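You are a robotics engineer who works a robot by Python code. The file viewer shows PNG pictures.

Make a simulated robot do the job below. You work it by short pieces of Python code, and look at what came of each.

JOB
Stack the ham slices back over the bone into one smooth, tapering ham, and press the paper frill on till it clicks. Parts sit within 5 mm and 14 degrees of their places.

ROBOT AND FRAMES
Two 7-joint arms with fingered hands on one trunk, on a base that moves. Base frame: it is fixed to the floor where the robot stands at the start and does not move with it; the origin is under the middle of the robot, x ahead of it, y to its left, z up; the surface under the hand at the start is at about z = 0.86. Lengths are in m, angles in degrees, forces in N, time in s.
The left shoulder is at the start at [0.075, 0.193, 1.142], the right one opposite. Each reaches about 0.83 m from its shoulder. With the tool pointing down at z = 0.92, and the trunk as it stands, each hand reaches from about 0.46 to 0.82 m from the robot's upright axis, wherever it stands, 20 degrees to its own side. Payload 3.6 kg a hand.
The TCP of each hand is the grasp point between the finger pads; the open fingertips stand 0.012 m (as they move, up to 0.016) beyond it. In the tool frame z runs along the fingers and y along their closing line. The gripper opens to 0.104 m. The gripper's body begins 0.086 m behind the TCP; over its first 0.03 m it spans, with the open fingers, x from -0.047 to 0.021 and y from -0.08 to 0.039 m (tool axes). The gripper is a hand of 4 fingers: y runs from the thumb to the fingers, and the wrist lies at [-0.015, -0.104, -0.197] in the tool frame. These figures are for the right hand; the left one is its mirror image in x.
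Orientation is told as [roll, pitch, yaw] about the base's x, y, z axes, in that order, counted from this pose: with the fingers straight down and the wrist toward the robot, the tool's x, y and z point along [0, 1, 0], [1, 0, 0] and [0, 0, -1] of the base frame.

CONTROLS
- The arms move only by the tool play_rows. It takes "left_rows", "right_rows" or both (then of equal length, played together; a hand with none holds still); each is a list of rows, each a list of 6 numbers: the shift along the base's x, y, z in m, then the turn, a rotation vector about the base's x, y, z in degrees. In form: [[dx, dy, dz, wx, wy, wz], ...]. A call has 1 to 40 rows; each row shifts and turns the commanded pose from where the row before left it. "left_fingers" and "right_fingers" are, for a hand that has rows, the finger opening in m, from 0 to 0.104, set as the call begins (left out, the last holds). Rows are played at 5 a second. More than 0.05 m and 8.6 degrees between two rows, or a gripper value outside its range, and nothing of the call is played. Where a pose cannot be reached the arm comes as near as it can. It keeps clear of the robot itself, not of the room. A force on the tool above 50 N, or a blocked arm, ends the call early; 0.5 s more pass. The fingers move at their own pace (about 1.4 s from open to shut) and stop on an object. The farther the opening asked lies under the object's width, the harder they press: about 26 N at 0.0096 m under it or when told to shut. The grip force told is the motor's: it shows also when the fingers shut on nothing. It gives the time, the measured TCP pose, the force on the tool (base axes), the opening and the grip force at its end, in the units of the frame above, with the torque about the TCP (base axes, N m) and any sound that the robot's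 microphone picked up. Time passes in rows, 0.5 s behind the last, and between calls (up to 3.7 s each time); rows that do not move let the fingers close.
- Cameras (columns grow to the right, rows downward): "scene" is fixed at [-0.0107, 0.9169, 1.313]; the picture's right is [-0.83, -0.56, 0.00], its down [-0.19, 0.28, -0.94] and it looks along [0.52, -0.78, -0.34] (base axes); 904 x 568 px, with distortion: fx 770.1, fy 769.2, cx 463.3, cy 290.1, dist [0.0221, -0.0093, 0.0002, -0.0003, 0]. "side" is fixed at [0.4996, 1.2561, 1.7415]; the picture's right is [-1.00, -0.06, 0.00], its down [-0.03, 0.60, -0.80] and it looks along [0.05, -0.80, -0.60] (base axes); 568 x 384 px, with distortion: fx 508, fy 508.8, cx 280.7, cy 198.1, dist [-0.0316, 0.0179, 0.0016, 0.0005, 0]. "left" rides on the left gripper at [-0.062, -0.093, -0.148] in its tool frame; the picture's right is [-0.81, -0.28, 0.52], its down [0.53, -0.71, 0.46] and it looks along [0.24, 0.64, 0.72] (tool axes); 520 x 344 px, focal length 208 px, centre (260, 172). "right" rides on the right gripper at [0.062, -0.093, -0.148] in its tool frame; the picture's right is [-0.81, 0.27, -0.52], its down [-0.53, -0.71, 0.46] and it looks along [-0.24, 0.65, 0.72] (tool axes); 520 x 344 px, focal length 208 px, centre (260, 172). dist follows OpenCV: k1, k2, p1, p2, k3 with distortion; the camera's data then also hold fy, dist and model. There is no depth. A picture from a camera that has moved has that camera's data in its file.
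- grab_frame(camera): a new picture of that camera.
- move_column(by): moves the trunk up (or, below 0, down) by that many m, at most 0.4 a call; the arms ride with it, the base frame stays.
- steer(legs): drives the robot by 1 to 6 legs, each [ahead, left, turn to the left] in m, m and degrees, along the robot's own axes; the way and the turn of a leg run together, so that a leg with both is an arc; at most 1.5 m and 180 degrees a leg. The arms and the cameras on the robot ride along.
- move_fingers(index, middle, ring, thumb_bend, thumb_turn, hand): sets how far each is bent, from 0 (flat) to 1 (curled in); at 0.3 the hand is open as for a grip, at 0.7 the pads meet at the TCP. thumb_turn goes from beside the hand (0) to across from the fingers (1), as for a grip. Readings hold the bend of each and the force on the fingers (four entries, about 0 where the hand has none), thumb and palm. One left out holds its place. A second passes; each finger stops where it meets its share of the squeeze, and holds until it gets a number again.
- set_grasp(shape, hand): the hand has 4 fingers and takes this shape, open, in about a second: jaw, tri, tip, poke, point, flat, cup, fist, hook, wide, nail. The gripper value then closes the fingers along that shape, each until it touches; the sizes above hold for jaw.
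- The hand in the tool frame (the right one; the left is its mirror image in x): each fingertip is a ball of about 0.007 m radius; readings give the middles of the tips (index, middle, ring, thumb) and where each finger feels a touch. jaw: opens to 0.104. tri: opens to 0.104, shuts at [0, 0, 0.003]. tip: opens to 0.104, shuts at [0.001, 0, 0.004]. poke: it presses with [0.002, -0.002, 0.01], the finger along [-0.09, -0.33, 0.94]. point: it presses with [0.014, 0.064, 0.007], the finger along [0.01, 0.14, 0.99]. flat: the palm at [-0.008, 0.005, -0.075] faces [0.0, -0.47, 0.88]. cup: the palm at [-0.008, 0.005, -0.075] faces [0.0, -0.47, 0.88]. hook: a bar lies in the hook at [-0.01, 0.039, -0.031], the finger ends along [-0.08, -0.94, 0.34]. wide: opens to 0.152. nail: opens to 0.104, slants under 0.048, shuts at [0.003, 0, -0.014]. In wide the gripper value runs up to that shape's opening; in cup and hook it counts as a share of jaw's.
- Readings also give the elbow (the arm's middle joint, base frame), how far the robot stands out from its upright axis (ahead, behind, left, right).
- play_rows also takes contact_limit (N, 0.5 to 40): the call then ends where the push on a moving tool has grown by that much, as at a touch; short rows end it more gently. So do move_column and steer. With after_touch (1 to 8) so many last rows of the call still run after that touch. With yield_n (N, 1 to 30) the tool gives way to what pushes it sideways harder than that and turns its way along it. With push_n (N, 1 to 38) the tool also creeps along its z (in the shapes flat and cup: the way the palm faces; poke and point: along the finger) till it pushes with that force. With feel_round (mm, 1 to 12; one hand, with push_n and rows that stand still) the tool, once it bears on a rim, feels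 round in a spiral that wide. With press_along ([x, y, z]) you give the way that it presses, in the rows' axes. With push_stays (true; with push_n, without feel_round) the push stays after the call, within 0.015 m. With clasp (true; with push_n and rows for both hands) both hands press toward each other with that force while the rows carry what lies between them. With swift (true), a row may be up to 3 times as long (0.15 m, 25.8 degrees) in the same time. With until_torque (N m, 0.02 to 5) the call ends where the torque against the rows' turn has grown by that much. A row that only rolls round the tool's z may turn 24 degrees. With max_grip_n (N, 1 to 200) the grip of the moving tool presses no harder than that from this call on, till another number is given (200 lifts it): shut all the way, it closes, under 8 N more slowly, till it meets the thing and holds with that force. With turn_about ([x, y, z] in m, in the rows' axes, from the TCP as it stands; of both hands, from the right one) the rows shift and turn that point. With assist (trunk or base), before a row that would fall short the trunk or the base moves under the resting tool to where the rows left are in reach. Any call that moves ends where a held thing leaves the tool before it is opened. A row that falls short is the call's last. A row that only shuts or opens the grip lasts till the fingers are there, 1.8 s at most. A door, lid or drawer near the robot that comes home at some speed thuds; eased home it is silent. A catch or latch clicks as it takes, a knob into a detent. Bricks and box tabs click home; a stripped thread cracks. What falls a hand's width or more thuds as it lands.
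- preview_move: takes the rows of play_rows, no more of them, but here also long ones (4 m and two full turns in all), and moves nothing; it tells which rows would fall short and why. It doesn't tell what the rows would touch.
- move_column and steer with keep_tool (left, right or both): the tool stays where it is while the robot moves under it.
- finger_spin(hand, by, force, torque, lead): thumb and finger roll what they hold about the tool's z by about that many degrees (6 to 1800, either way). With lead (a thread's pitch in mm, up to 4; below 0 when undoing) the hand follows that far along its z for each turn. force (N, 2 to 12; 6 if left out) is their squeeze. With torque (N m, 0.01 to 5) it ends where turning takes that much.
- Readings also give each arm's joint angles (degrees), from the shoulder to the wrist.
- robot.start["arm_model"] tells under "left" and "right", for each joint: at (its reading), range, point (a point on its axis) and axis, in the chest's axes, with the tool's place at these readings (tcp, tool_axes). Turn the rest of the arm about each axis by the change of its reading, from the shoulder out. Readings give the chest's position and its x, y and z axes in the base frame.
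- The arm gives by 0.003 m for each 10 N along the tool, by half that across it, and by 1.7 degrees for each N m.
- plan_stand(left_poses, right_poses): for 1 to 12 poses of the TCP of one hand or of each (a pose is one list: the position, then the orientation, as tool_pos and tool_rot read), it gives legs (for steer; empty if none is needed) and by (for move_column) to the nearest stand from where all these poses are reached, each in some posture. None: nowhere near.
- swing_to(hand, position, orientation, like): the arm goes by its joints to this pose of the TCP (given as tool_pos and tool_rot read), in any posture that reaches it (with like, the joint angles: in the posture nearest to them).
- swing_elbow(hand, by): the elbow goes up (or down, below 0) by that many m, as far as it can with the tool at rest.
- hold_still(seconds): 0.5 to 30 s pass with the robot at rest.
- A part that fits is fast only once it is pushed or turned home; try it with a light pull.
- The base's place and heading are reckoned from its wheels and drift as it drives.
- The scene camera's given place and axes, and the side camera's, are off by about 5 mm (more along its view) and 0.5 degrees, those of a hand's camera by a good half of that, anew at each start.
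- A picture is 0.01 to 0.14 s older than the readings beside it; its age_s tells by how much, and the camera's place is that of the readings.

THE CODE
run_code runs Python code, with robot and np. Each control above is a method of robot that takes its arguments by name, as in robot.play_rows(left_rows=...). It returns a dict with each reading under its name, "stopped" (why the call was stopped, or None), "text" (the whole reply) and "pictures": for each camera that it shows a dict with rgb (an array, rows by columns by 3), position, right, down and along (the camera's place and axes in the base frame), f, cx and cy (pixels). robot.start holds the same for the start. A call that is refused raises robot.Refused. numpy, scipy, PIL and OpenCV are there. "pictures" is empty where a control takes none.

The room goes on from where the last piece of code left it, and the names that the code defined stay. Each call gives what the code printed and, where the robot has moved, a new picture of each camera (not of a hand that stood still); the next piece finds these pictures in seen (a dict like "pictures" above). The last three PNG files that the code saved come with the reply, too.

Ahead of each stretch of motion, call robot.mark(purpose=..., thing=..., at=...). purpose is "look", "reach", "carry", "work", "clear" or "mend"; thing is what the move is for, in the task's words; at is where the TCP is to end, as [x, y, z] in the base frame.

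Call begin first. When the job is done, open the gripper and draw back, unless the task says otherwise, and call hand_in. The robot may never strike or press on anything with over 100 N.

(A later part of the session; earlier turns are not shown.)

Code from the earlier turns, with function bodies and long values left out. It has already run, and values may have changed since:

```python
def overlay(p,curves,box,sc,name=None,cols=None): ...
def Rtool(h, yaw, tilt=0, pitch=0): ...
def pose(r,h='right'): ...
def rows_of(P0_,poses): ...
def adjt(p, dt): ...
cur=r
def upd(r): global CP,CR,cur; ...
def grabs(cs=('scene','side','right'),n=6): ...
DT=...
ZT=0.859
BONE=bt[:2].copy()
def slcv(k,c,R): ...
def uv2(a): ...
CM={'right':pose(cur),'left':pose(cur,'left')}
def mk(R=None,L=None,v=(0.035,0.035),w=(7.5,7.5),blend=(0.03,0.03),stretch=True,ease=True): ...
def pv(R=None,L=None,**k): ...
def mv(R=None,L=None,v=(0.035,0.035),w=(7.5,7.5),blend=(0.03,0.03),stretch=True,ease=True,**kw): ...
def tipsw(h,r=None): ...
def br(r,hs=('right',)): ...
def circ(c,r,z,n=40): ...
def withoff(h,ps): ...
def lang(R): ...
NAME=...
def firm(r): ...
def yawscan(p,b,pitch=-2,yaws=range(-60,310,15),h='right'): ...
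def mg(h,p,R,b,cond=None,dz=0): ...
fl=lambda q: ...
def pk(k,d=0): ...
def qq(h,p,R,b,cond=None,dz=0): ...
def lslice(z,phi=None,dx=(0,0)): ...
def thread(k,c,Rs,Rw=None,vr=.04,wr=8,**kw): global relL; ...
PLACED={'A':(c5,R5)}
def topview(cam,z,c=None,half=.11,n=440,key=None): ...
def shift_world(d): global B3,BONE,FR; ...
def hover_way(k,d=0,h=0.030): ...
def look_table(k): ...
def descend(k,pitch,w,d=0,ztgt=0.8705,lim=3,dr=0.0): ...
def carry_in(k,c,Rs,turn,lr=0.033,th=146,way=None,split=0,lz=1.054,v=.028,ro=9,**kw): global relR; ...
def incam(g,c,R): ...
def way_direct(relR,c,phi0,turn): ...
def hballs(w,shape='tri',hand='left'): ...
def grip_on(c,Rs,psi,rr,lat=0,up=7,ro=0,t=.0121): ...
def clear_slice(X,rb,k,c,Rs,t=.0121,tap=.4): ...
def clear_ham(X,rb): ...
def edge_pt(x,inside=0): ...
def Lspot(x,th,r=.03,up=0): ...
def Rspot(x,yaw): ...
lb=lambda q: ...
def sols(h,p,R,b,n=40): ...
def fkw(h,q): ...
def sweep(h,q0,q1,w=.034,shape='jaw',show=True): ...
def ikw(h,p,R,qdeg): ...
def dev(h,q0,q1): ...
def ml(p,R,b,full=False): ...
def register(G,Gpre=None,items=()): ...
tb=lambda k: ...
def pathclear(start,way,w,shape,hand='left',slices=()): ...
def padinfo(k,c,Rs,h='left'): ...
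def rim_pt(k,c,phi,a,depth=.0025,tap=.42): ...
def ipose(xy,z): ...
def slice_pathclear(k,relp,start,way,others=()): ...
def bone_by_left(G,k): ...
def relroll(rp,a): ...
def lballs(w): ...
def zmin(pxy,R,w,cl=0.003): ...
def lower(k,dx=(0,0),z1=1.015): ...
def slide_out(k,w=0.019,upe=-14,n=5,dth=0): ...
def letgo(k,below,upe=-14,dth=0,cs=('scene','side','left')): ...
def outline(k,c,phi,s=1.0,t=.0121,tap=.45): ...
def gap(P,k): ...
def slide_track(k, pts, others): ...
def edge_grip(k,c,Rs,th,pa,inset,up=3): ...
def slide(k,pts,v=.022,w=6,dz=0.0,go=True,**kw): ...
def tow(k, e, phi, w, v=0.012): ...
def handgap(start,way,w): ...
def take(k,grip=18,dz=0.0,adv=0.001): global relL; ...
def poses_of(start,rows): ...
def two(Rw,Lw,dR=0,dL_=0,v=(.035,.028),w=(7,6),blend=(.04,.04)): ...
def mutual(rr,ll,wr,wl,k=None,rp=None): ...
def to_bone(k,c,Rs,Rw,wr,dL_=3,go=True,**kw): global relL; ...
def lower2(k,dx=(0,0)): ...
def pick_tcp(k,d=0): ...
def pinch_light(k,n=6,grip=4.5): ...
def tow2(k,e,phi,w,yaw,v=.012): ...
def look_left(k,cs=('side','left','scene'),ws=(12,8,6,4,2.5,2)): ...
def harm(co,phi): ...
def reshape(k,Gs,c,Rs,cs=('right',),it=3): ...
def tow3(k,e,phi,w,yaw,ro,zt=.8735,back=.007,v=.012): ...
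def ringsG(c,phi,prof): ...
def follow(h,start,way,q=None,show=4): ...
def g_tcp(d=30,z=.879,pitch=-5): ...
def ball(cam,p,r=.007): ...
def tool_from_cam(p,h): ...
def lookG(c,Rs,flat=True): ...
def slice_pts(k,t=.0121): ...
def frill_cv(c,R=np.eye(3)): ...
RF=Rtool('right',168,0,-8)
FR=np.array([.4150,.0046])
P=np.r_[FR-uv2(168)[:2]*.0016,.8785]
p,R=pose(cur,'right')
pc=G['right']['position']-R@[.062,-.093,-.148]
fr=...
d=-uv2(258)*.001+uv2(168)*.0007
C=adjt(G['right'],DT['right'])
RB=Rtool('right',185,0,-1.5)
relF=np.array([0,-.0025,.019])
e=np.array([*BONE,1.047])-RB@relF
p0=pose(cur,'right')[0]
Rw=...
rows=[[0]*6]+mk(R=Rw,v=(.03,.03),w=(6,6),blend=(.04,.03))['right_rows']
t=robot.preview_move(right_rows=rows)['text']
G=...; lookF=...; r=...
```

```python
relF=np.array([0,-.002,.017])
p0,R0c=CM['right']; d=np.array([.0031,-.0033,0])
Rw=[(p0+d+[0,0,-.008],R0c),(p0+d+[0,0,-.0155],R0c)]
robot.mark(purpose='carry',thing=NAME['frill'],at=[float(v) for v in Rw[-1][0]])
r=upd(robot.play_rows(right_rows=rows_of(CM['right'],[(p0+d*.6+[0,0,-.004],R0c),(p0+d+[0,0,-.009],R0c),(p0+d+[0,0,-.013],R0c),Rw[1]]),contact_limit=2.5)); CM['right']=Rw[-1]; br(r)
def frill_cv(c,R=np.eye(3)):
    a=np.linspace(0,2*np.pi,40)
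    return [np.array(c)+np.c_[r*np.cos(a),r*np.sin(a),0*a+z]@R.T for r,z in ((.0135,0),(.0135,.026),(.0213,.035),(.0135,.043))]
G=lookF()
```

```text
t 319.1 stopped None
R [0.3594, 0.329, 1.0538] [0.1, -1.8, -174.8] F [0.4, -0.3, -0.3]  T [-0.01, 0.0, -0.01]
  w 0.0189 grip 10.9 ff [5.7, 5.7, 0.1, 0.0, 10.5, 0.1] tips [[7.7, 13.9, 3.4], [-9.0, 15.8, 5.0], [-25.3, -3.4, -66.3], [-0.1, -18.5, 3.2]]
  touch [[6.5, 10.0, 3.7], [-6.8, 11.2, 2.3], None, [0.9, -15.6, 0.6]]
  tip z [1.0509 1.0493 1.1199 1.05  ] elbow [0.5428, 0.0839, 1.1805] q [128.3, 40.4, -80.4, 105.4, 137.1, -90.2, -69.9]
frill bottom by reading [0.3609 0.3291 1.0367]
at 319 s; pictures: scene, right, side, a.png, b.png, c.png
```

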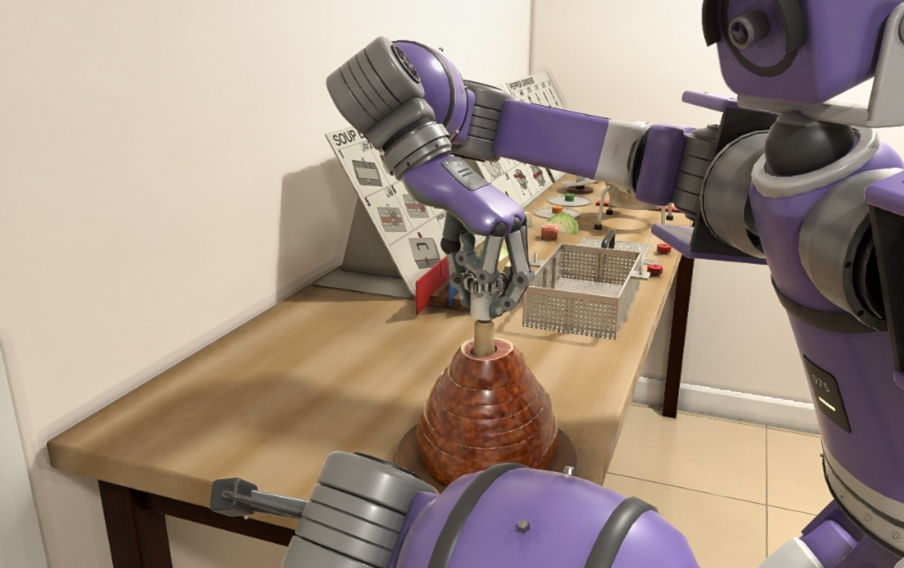

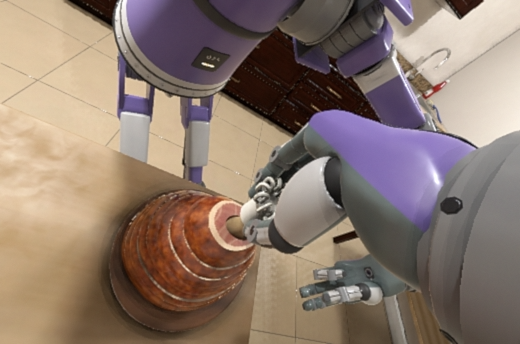

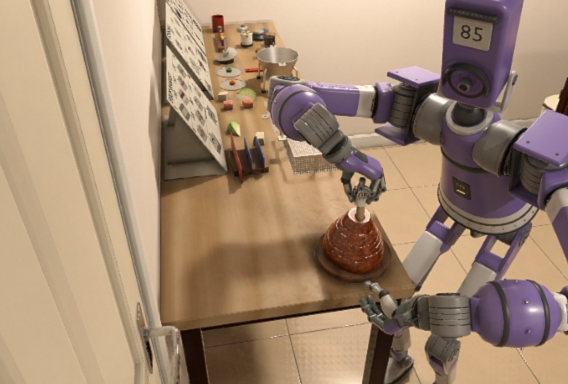

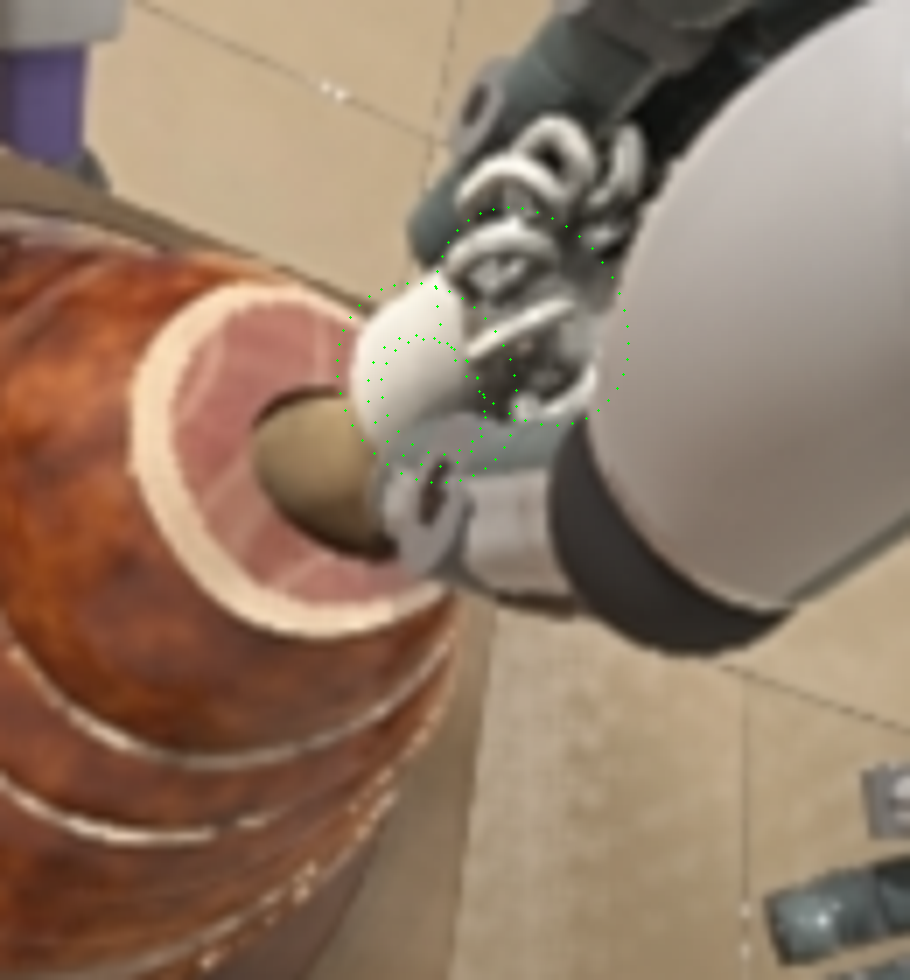

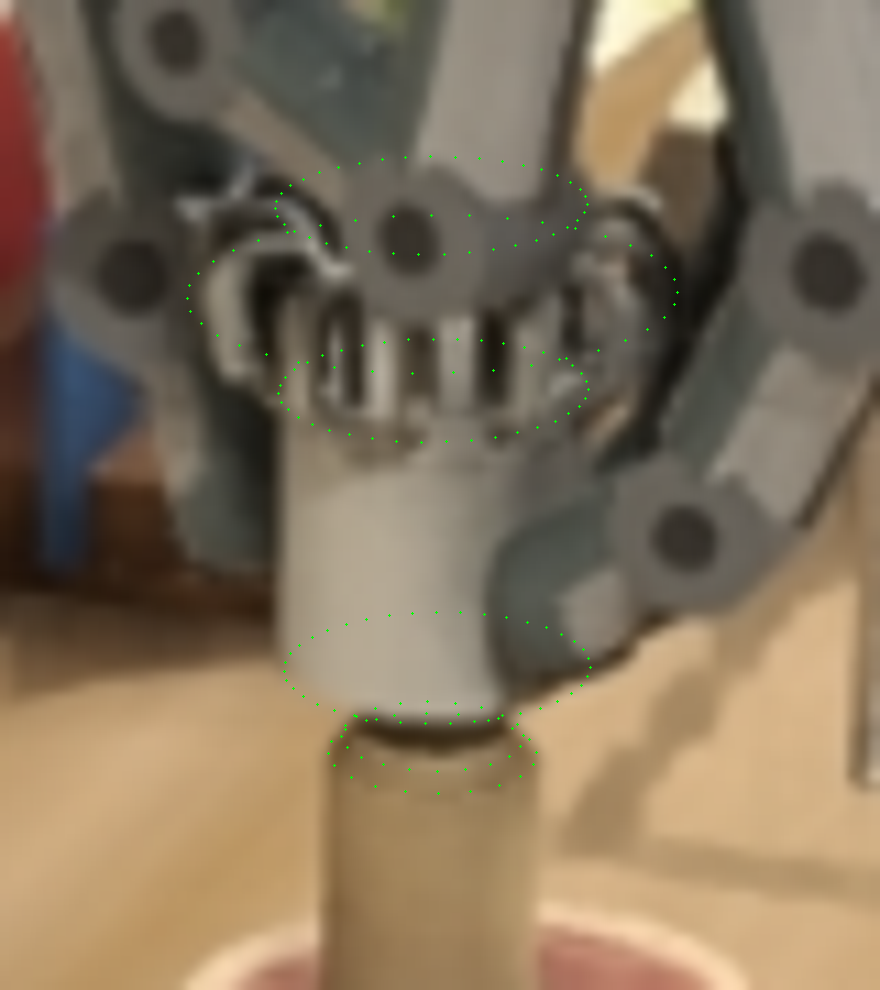

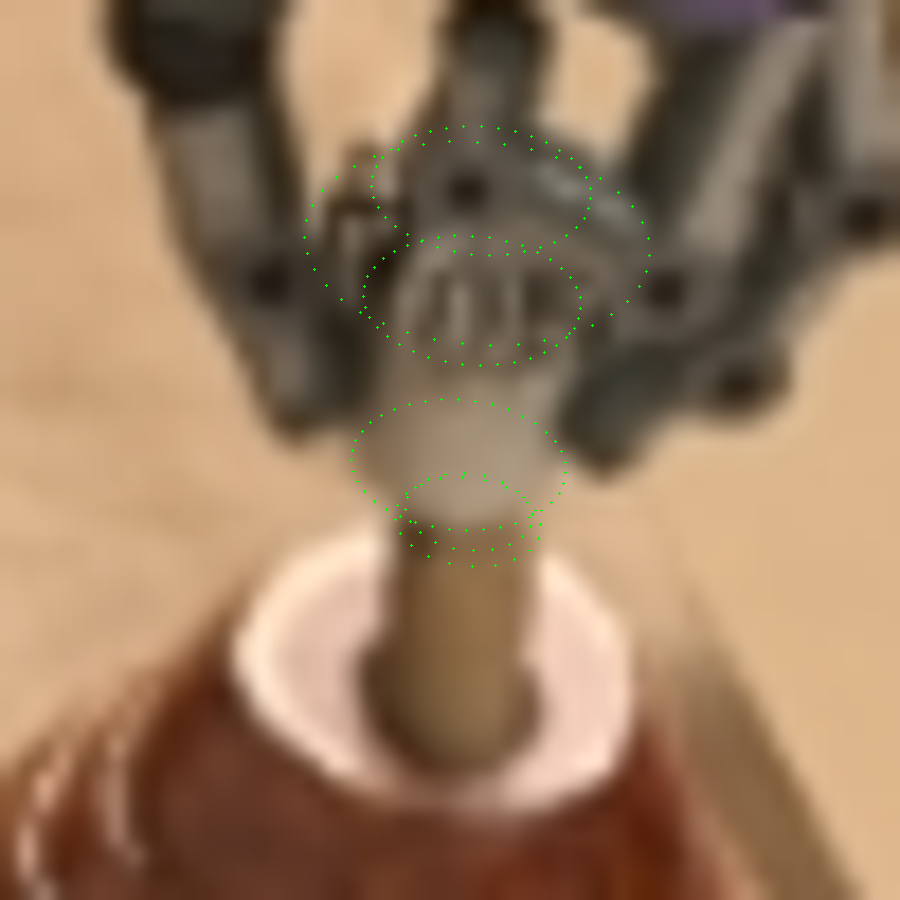

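```python
rows=[[-.0004,.0008,-.002,0,0,0]]+[[0,0,-.003,0,0,0]]*11
off=CM['right'][0]-pose(cur,'right')[0]; pe=poses_of(CM['right'],rows)[-1]
robot.mark(purpose='carry',thing=NAME['frill']+' onto the bone',at=[float(v) for v in pe[0]-off])
r=upd(robot.play_rows(right_rows=rows,contact_limit=3)); CM['right']=(pose(r,'right')[0]+off,pe[1]) if r['stopped'] else pe; br(r); print(r['text'])
def lookF():
    G=grabs(('scene','side','right'),6); p,R=pose(cur,'right'); fr=p+R@relF; RFr=R@np.diag([1,-1,-1.]); print('frill bottom by reading',fr)
    C=adjt(G['right'],DT['right']); gt=slcv('G',*PLACED['G'])[:1]
    overlay(C,gt,(190,160,320,300),7,'a.png'); overlay(adjt(G['scene'],DT['scene']),frill_cv(fr,RFr)[:1]+gt,(445,280,525,370),11,'b.png'); overlay(adjt(G['side'],DT['side']),frill_cv(fr,RFr)[:1]+gt,(335,183,385,233),18,'c.png')
    return G
G=lookF()
```

```text
t 320.6 stopped stopped in row 5 (right hand): the force on the tool changed by as much as was asked; the commanded pose now lies on the row's line, as far along as the tool got
R [0.3589, 0.3312, 1.0443] [0.0, -1.8, -174.9] F [-0.7, 1.2, 1.0]  T [0.0, 0.04, 0.01]
  w 0.0193 grip 10.8 ff [5.7, 6.9, 0.1, 0.0, 10.8, 0.1] tips [[7.7, 13.9, 3.4], [-9.0, 15.8, 5.0], [-25.3, -3.4, -66.3], [-0.1, -18.5, 3.2]]
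  touch [[6.7, 9.7, 3.6], [-7.4, 11.1, 4.4], None, [-0.2, -14.9, 1.4]]
  tip z [1.0413 1.0398 1.1105 1.0405] elbow [0.5426, 0.0812, 1.1743] q [127.2, 40.2, -80.5, 105.7, 136.1, -89.5, -70.1]
time: 320.6
left_tool_pos: [0.3468, 0.5086, 0.9339]
left_tool_rot: [-0.4, 86.2, 123.6]
left_contact_force: [-0.2, -1.0, 0.3]
left_ft_torque: [0.0, 0.01, -0.01]
left_gripper_width: 0.0295
left_grasp_force: 0.1
left_shape: tri
left_bend: [0.58, 0.59, 0.95, 0.58, 1.0]
left_finger forces: [0.0, 0.0, 0.1, 0.0, 0.0, 0.1]
left_fingertips: [[-0.0074, 0.022, 0.004], [0.0087, 0.0216, 0.0041], [0.0257, -0.0061, -0.0552], [0.0, -0.0235, 0.0037]]
left_joint angles: [99.4, 53.6, -77.1, 96.2, -56.9, 65.1, -70.7]
left_elbow: [-0.0573, 0.6143, 1.0731]
right_tool_pos: [0.3589, 0.3312, 1.0443]
right_tool_rot: [0.0, -1.8, -174.9]
right_contact_force: [-0.7, 1.2, 1.0]
right_ft_torque: [0.0, 0.04, 0.01]
right_gripper_width: 0.0193
right_grasp_force: 10.8
right_shape: tri
right_bend: [0.65, 0.64, 1.0, 0.61, 1.0]
right_finger forces: [5.7, 6.9, 0.1, 0.0, 10.8, 0.1]
right_fingertips: [[0.0077, 0.0139, 0.0034], [-0.009, 0.0158, 0.005], [-0.0253, -0.0034, -0.0663], [-0.0001, -0.0185, 0.0032]]
right_touch: [[0.0067, 0.0097, 0.0036], [-0.0074, 0.0111, 0.0044], -, [-0.0002, -0.0149, 0.0014]]
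right_joint angles: [127.2, 40.2, -80.5, 105.7, 136.1, -89.5, -70.1]
right_elbow: [0.5426, 0.0812, 1.1743]
right joints allow a turn about the tool's z of: [230.0, -120.0]
trunk travel left (down, up): [-0.372, 0.164]
robot x, y, heading: [0.0467, 0.1199, 44.2]
stands out: [0.594, 0.267, 0.498, 0.439]
chest position: [0.0887, 0.1604, 1.1503]
chest axes: [[0.6178, 0.6038, -0.5037], [-0.699, 0.7151, -0.0002], [0.3601, 0.3522, 0.8639]]
stopped in row 5 (right hand): the force on the tool changed by as much as was asked; the commanded pose now lies on the row's line, as far along as the tool got
frill bottom by reading [0.3604 0.3313 1.0272]
at 321 s; pictures: scene, right, side, a.png, b.png, c.png
```

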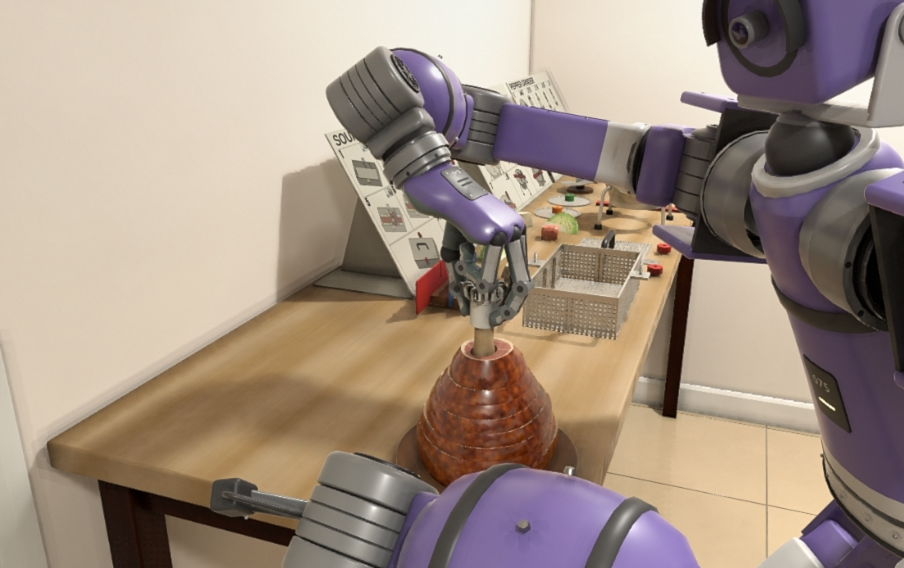

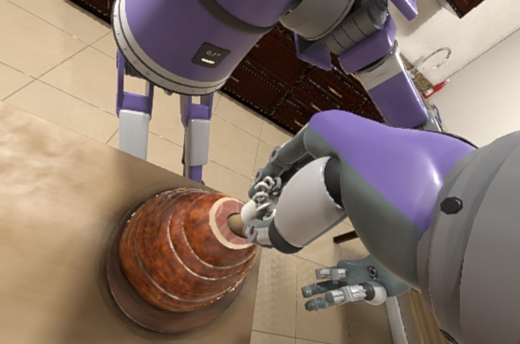

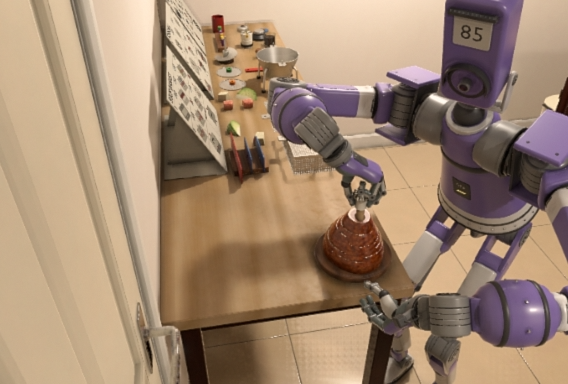

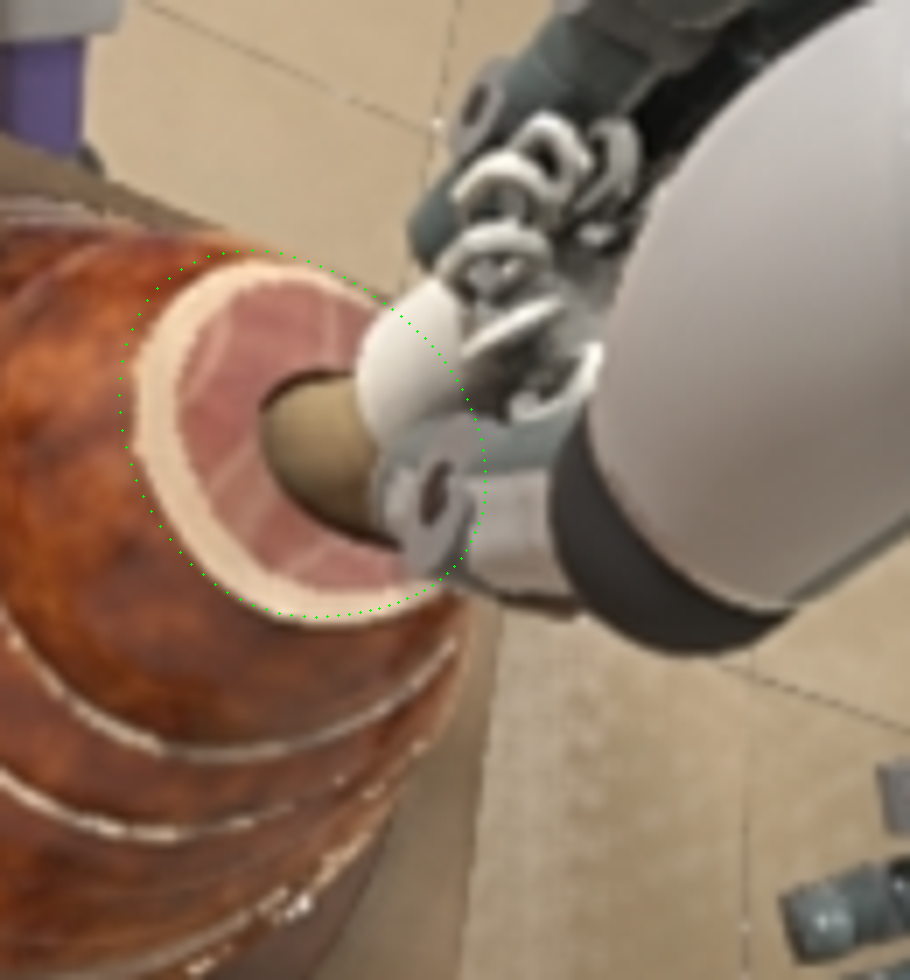

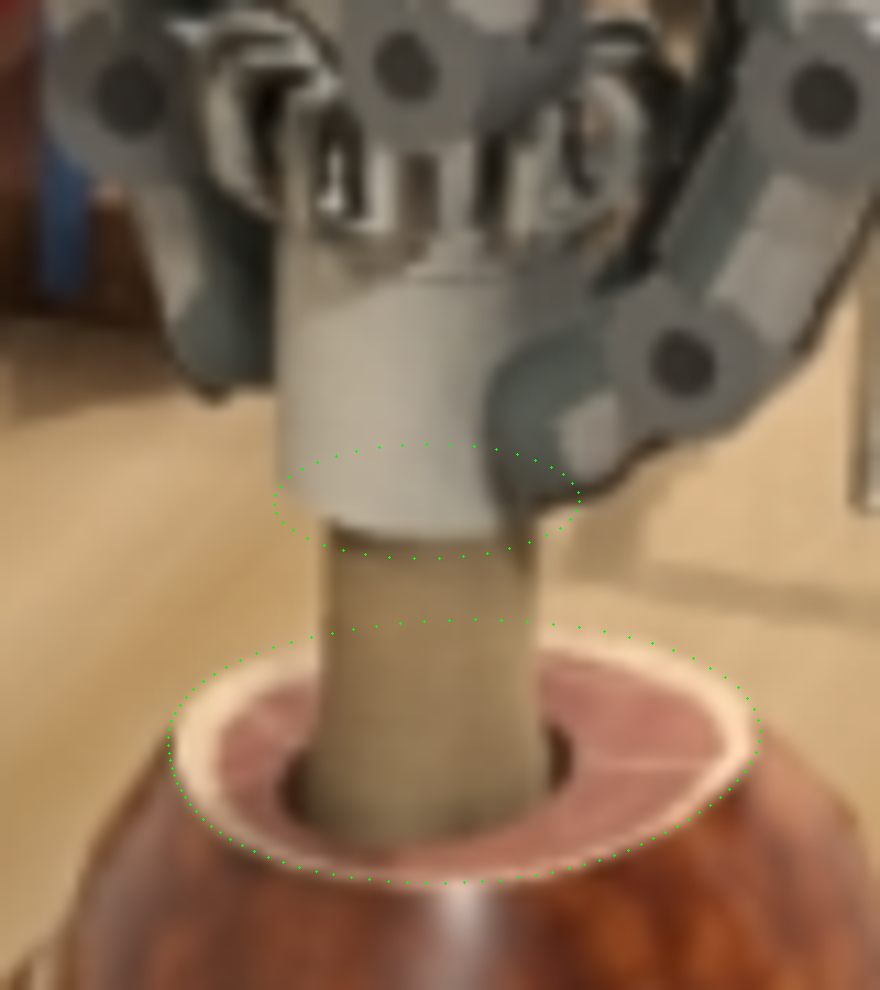

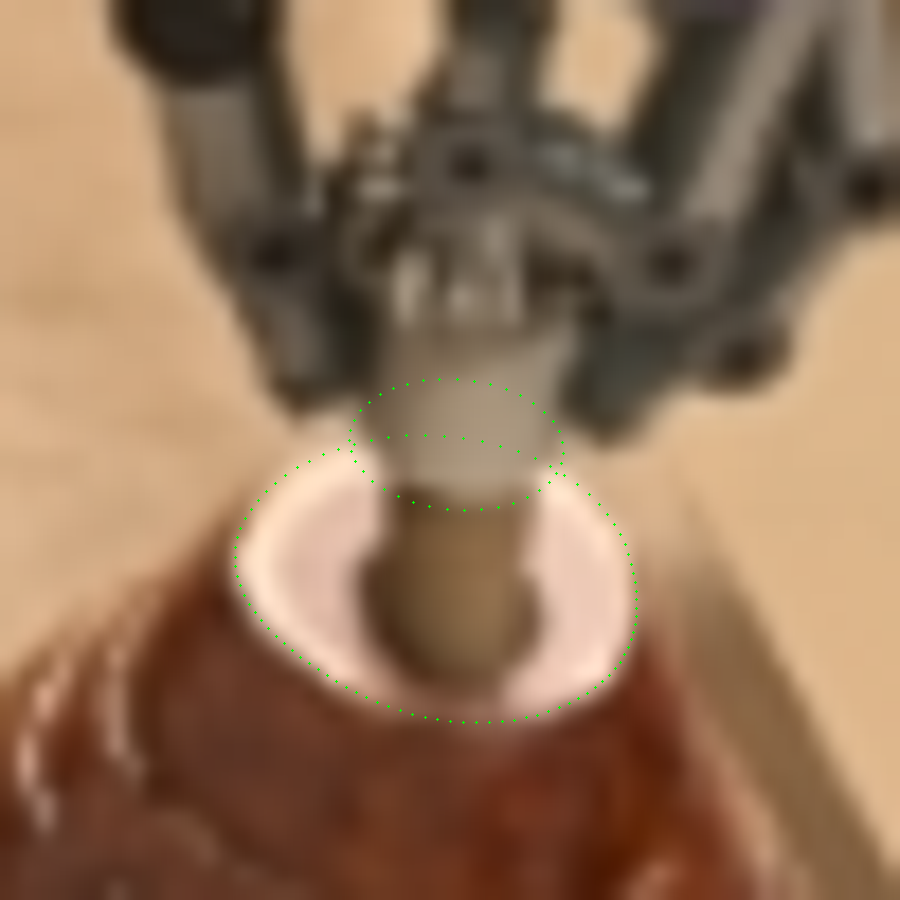

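```python
rows=[[-.0006,.0014,0,0,0,0]]+[[0,0,-.003,0,0,0]]*9
pe=poses_of(CM['right'],rows)[-1]
robot.mark(purpose='work',thing=NAME['frill']+' (press it on)',at=[float(v) for v in pe[0]-off])
r=upd(robot.play_rows(right_rows=rows,contact_limit=5)); CM['right']=(pose(r,'right')[0]+off,pe[1]) if r['stopped'] else pe; br(r); print([l for l in r['text'].split('\n') if 'sound' in l or 'click' in l])
G=lookF()
```

```text
t 323.2 stopped stopped in row 10 (right hand): the force on the tool changed by as much as was asked; the commanded pose now lies on the row's line, as far along as the tool got
R [0.3577, 0.3307, 1.0231] [0.0, -1.8, -174.8] F [-1.3, -1.6, 1.2]  T [0.01, 0.07, 0.03]
  w 0.019 grip 10.7 ff [6.7, 6.7, 0.0, 0.0, 10.0, 0.0] tips [[9.5, 13.2, 4.0], [-9.4, 15.9, 2.9], [-25.3, -3.4, -66.3], [-0.1, -18.5, 3.2]]
  touch [[6.0, 9.6, 4.3], [-7.4, 11.0, 2.8], None, [0.9, -15.4, -0.1]]
  tip z [1.0195 1.0207 1.0893 1.0193] elbow [0.5453, 0.0856, 1.1614] q [124.5, 40.4, -81.0, 106.7, 133.6, -88.1, -70.9]
  * heard : snap
[]
frill bottom by reading [0.3592 0.3308 1.006 ]
at 323 s; pictures: scene, right, side, a.png, b.png, c.png
```

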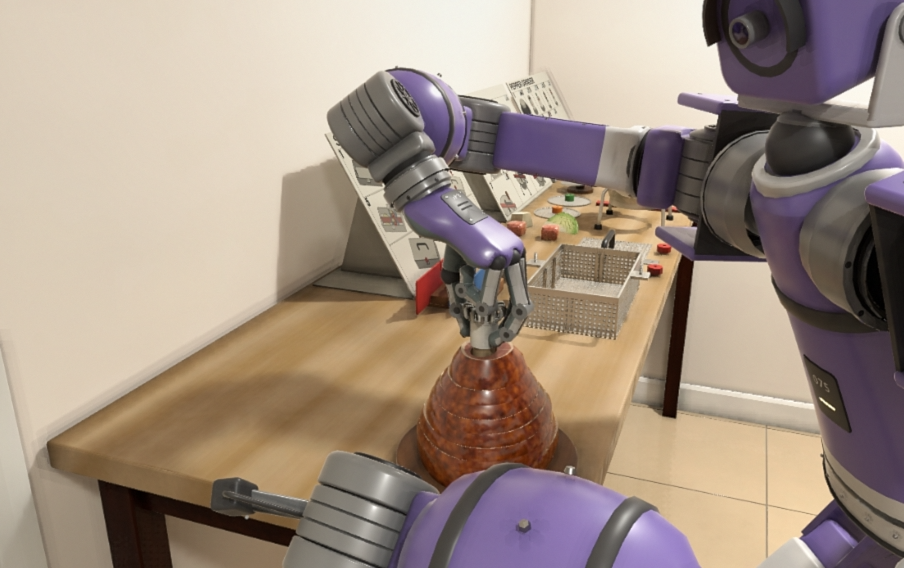

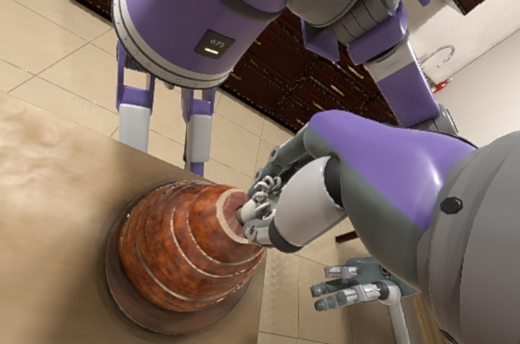

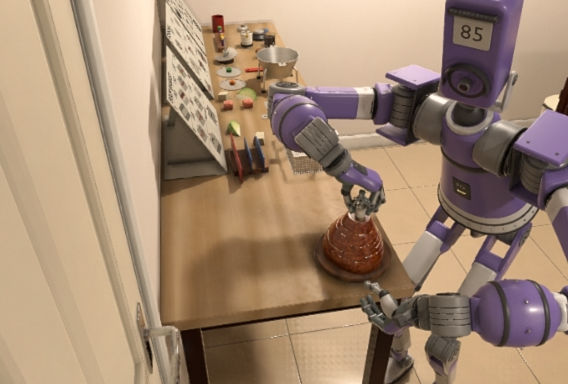

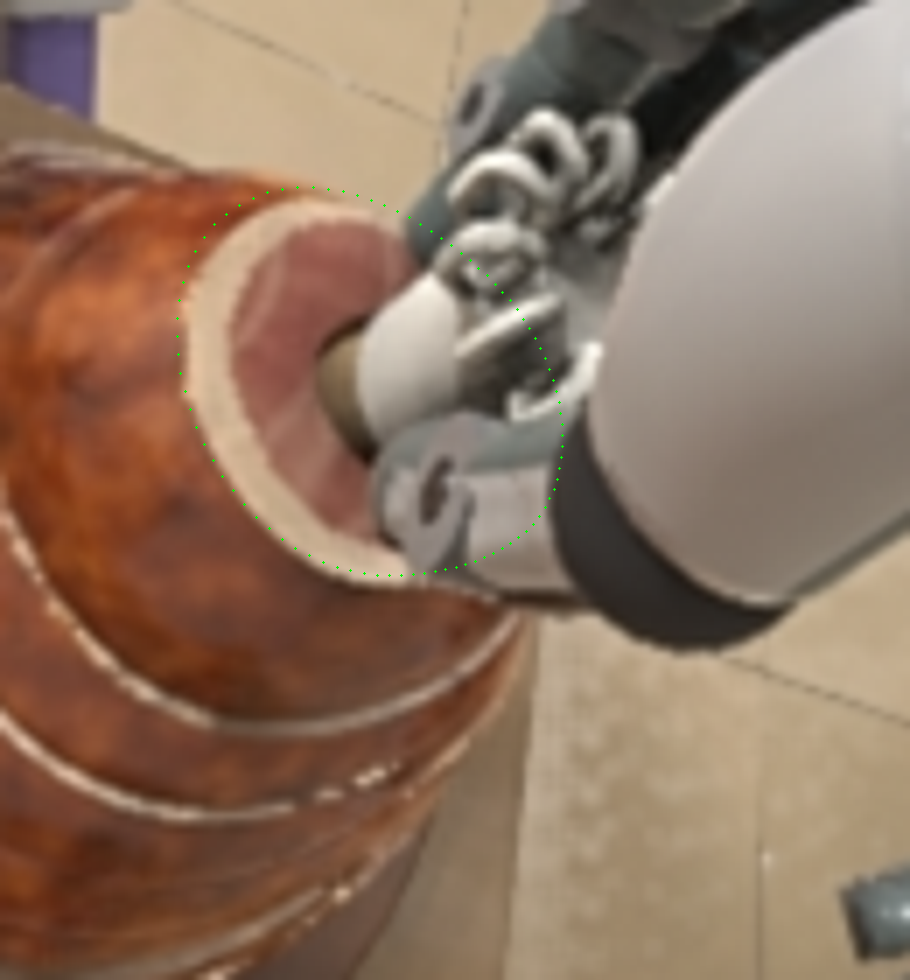

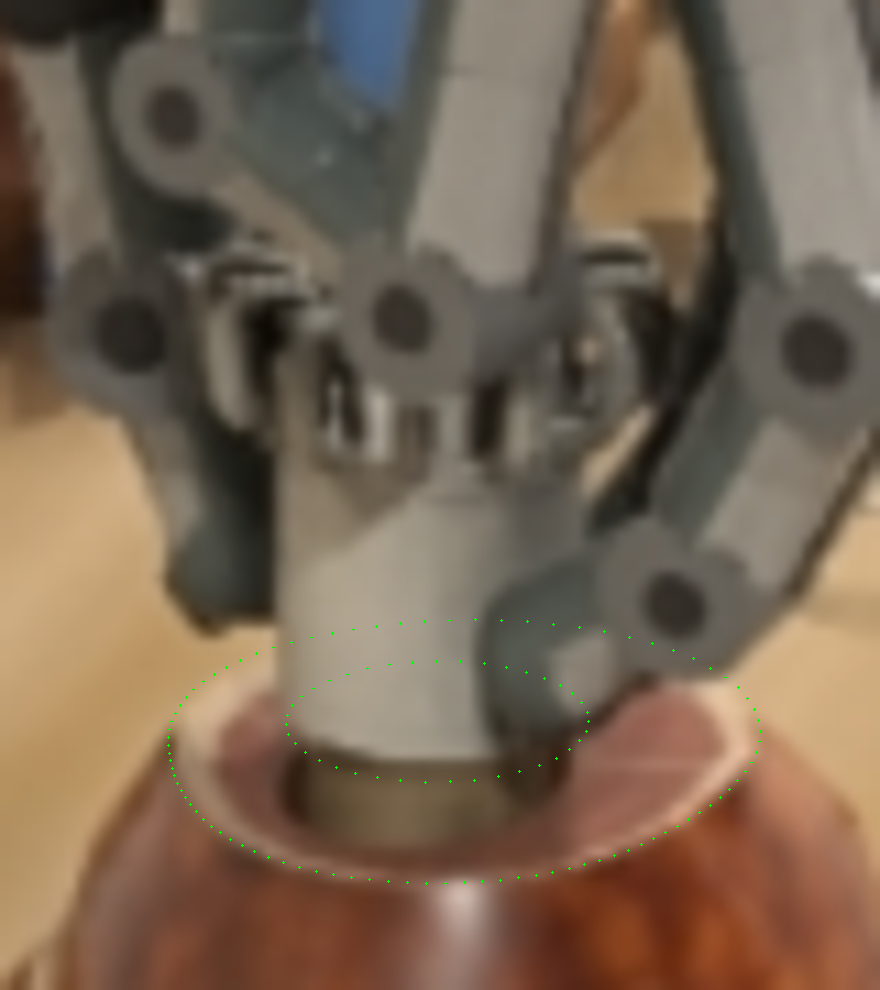

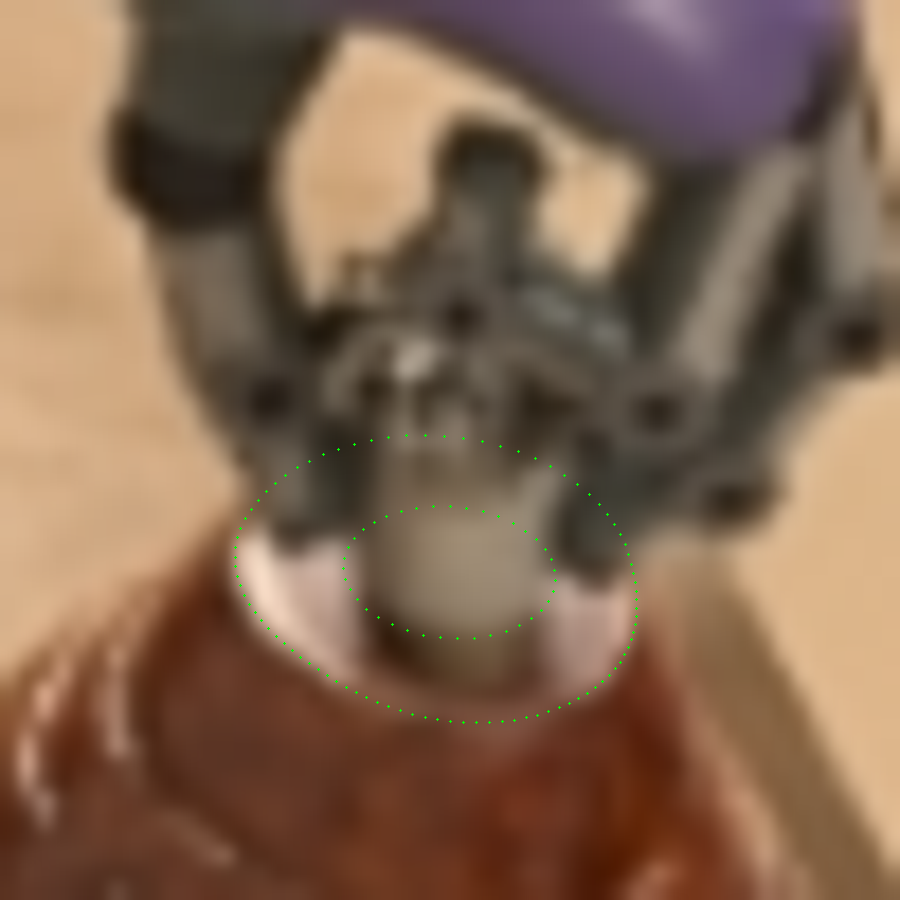

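```python
G0=G; z0=pose(cur,'right')[0][2]
robot.mark(purpose='work',thing=NAME['frill']+' (press it home)',at=[float(v) for v in pose(cur,'right')[0]-[0,0,.002]])
r=upd(robot.play_rows(right_rows=[[0]*6]*6,push_n=6,right_fingers=0.0,max_grip_n=14)); br(r); print('dz',round((pose(r,'right')[0][2]-z0)*1e3,1)); print(r['text'].split('\n')[-3:])
G=lookF()
def col(G,x=(478,486),y=(335,362)): return G['scene']['rgb'][y[0]:y[1],x[0]:x[1]].astype(float).mean(1)[:,2].round().astype(int).tolist()
print(col(G0)); print(col(G))
```

```text
t 324.7 stopped None
R [0.3584, 0.3319, 1.0224] [-0.1, -1.8, -174.8] F [-2.3, -1.2, 7.3] [-2.42, -0.11, 4.51] T [-0.01, 0.01, 0.02]
  w 0.0195 grip 14.2 ff [9.1, 9.0, 0.0, 0.0, 14.1, 0.0] tips [[9.5, 13.2, 4.0], [-9.4, 15.9, 2.9], [-25.3, -3.4, -66.3], [-0.1, -18.5, 3.2]]
  touch [[6.9, 10.5, 3.6], [-7.3, 12.1, 3.0], None, [0.4, -13.7, 1.2]]
  tip z [1.0188 1.02   1.0886 1.0186] elbow [0.5421, 0.0856, 1.1628] q [124.2, 40.4, -80.9, 106.7, 133.4, -88.1, -71.0]
dz -0.7
['stands out: [0.594, 0.267, 0.498, 0.439]', 'chest position: [0.0883, 0.1592, 1.1492]', 'chest axes: [[0.618, 0.6039, -0.5033], [-0.699, 0.7151, -0.0001], [0.3598, 0.3519, 0.8641]]']
frill bottom by reading [0.3599 0.3321 1.0053]
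[138, 140, 140, 139, 139, 139, 138, 138, 138, 138, 138, 137, 138, 127, 66, 59, 66, 69, 67, 67, 67, 63, 49, 47, 66, 76, 70]
[145, 145, 145, 144, 144, 142, 142, 142, 142, 142, 140, 140, 142, 132, 67, 58, 67, 69, 67, 67, 67, 62, 48, 47, 66, 76, 70]
at 325 s; pictures: scene, side, a.png, b.png, c.png
```

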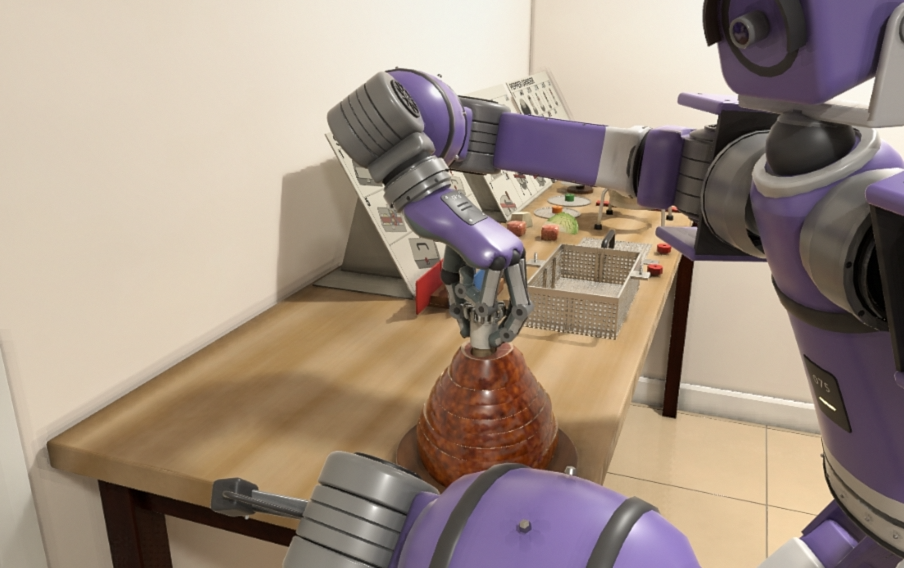

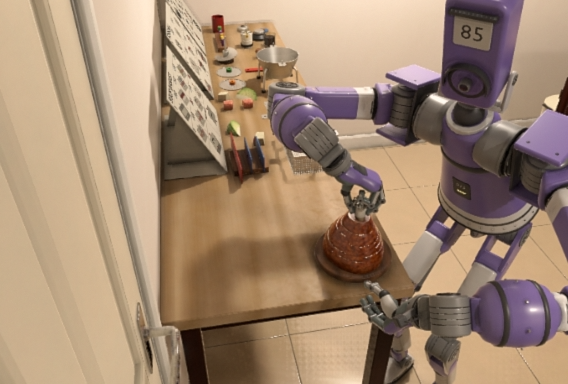

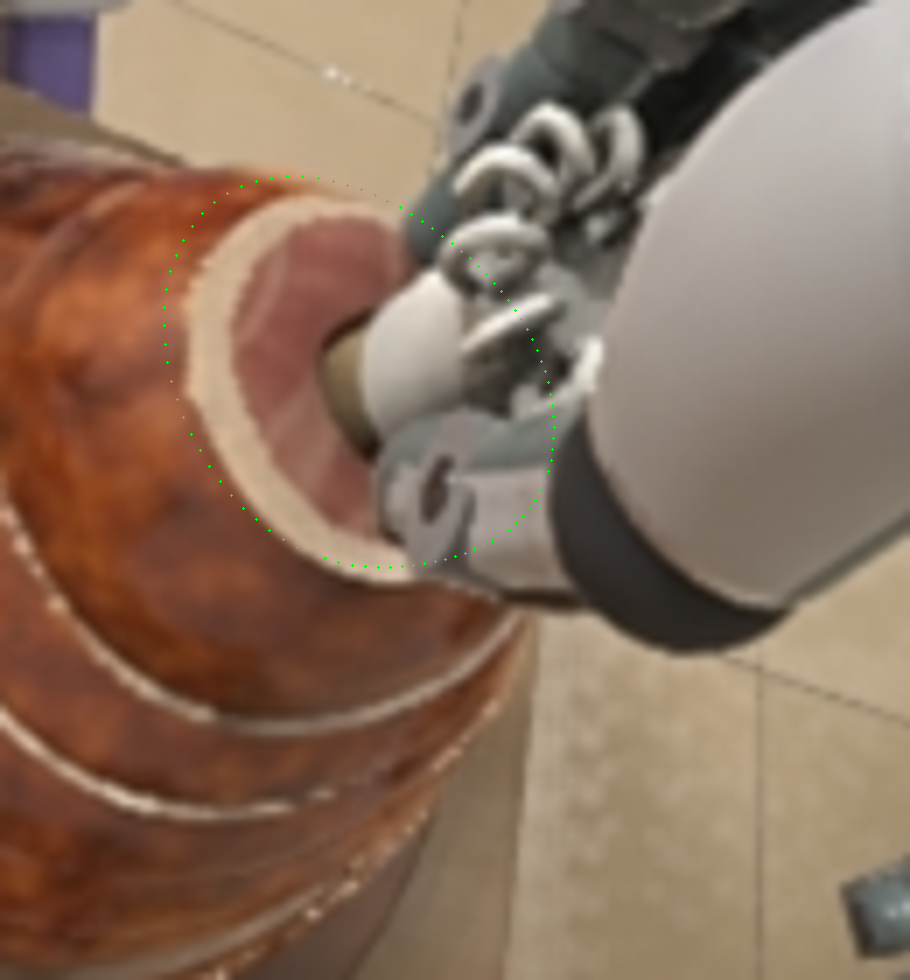

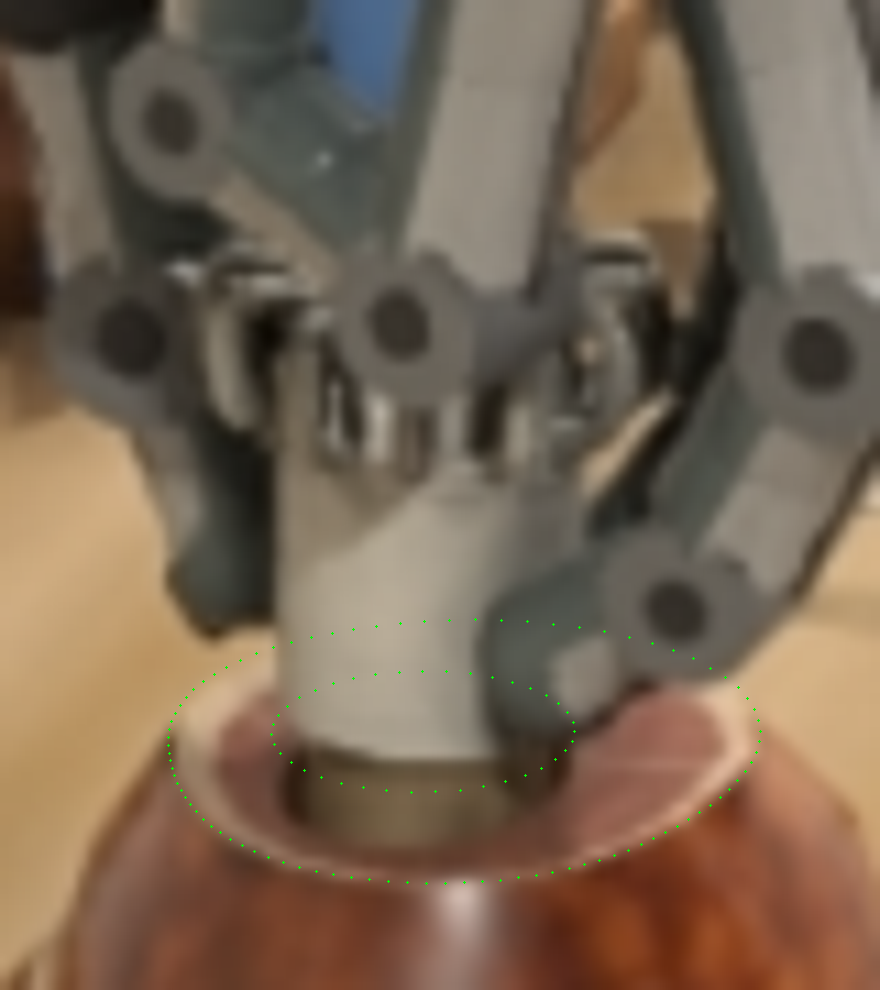

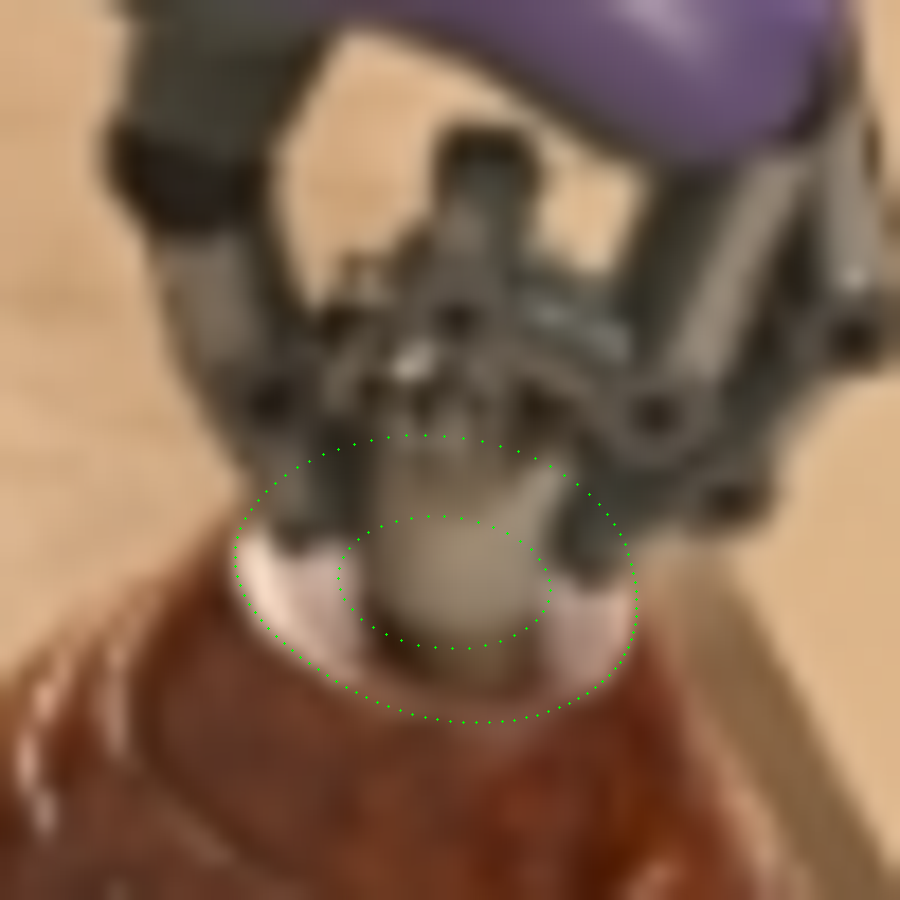

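```python
G1=G
robot.mark(purpose='work',thing=NAME['frill']+' (light pull to check)',at=[float(v) for v in pose(cur,'right')[0]+[0,0,.003]])
r=upd(robot.play_rows(right_rows=[[0,0,.001,0,0,0]]*3+[[0]*6]*2)); br(r)
G=lookF(); print(col(G1)); print(col(G))
```

```text
t 325.8 stopped None
R [0.3583, 0.3327, 1.0238] [0.0, -1.8, -174.8] F [-4.6, 0.1, -1.3] [-3.87, 0.29, -1.3] T [0.01, 0.02, 0.0]
  w 0.0191 grip 14.1 ff [8.3, 9.5, 0.0, 0.0, 12.6, 0.0] tips [[9.5, 13.2, 4.0], [-9.4, 15.9, 2.9], [-25.3, -3.4, -66.3], [-0.3, -17.9, 2.9]]
  touch [[5.9, 9.5, 3.5], [-7.2, 12.2, 3.2], None, [1.0, -13.7, 0.5]]
  tip z [1.0202 1.0214 1.09   1.0203] elbow [0.544, 0.0814, 1.1625] q [124.2, 40.5, -80.7, 106.7, 133.5, -88.3, -70.9]
frill bottom by reading [0.3598 0.3328 1.0067]
[145, 145, 145, 144, 144, 142, 142, 142, 142, 142, 140, 140, 142, 132, 67, 58, 67, 69, 67, 67, 67, 62, 48, 47, 66, 76, 70]
[139, 140, 140, 140, 139, 139, 138, 138, 138, 138, 138, 137, 138, 125, 66, 60, 66, 69, 67, 66, 66, 62, 49, 48, 66, 76, 70]
at 326 s; pictures: scene, side, a.png, b.png, c.png
```

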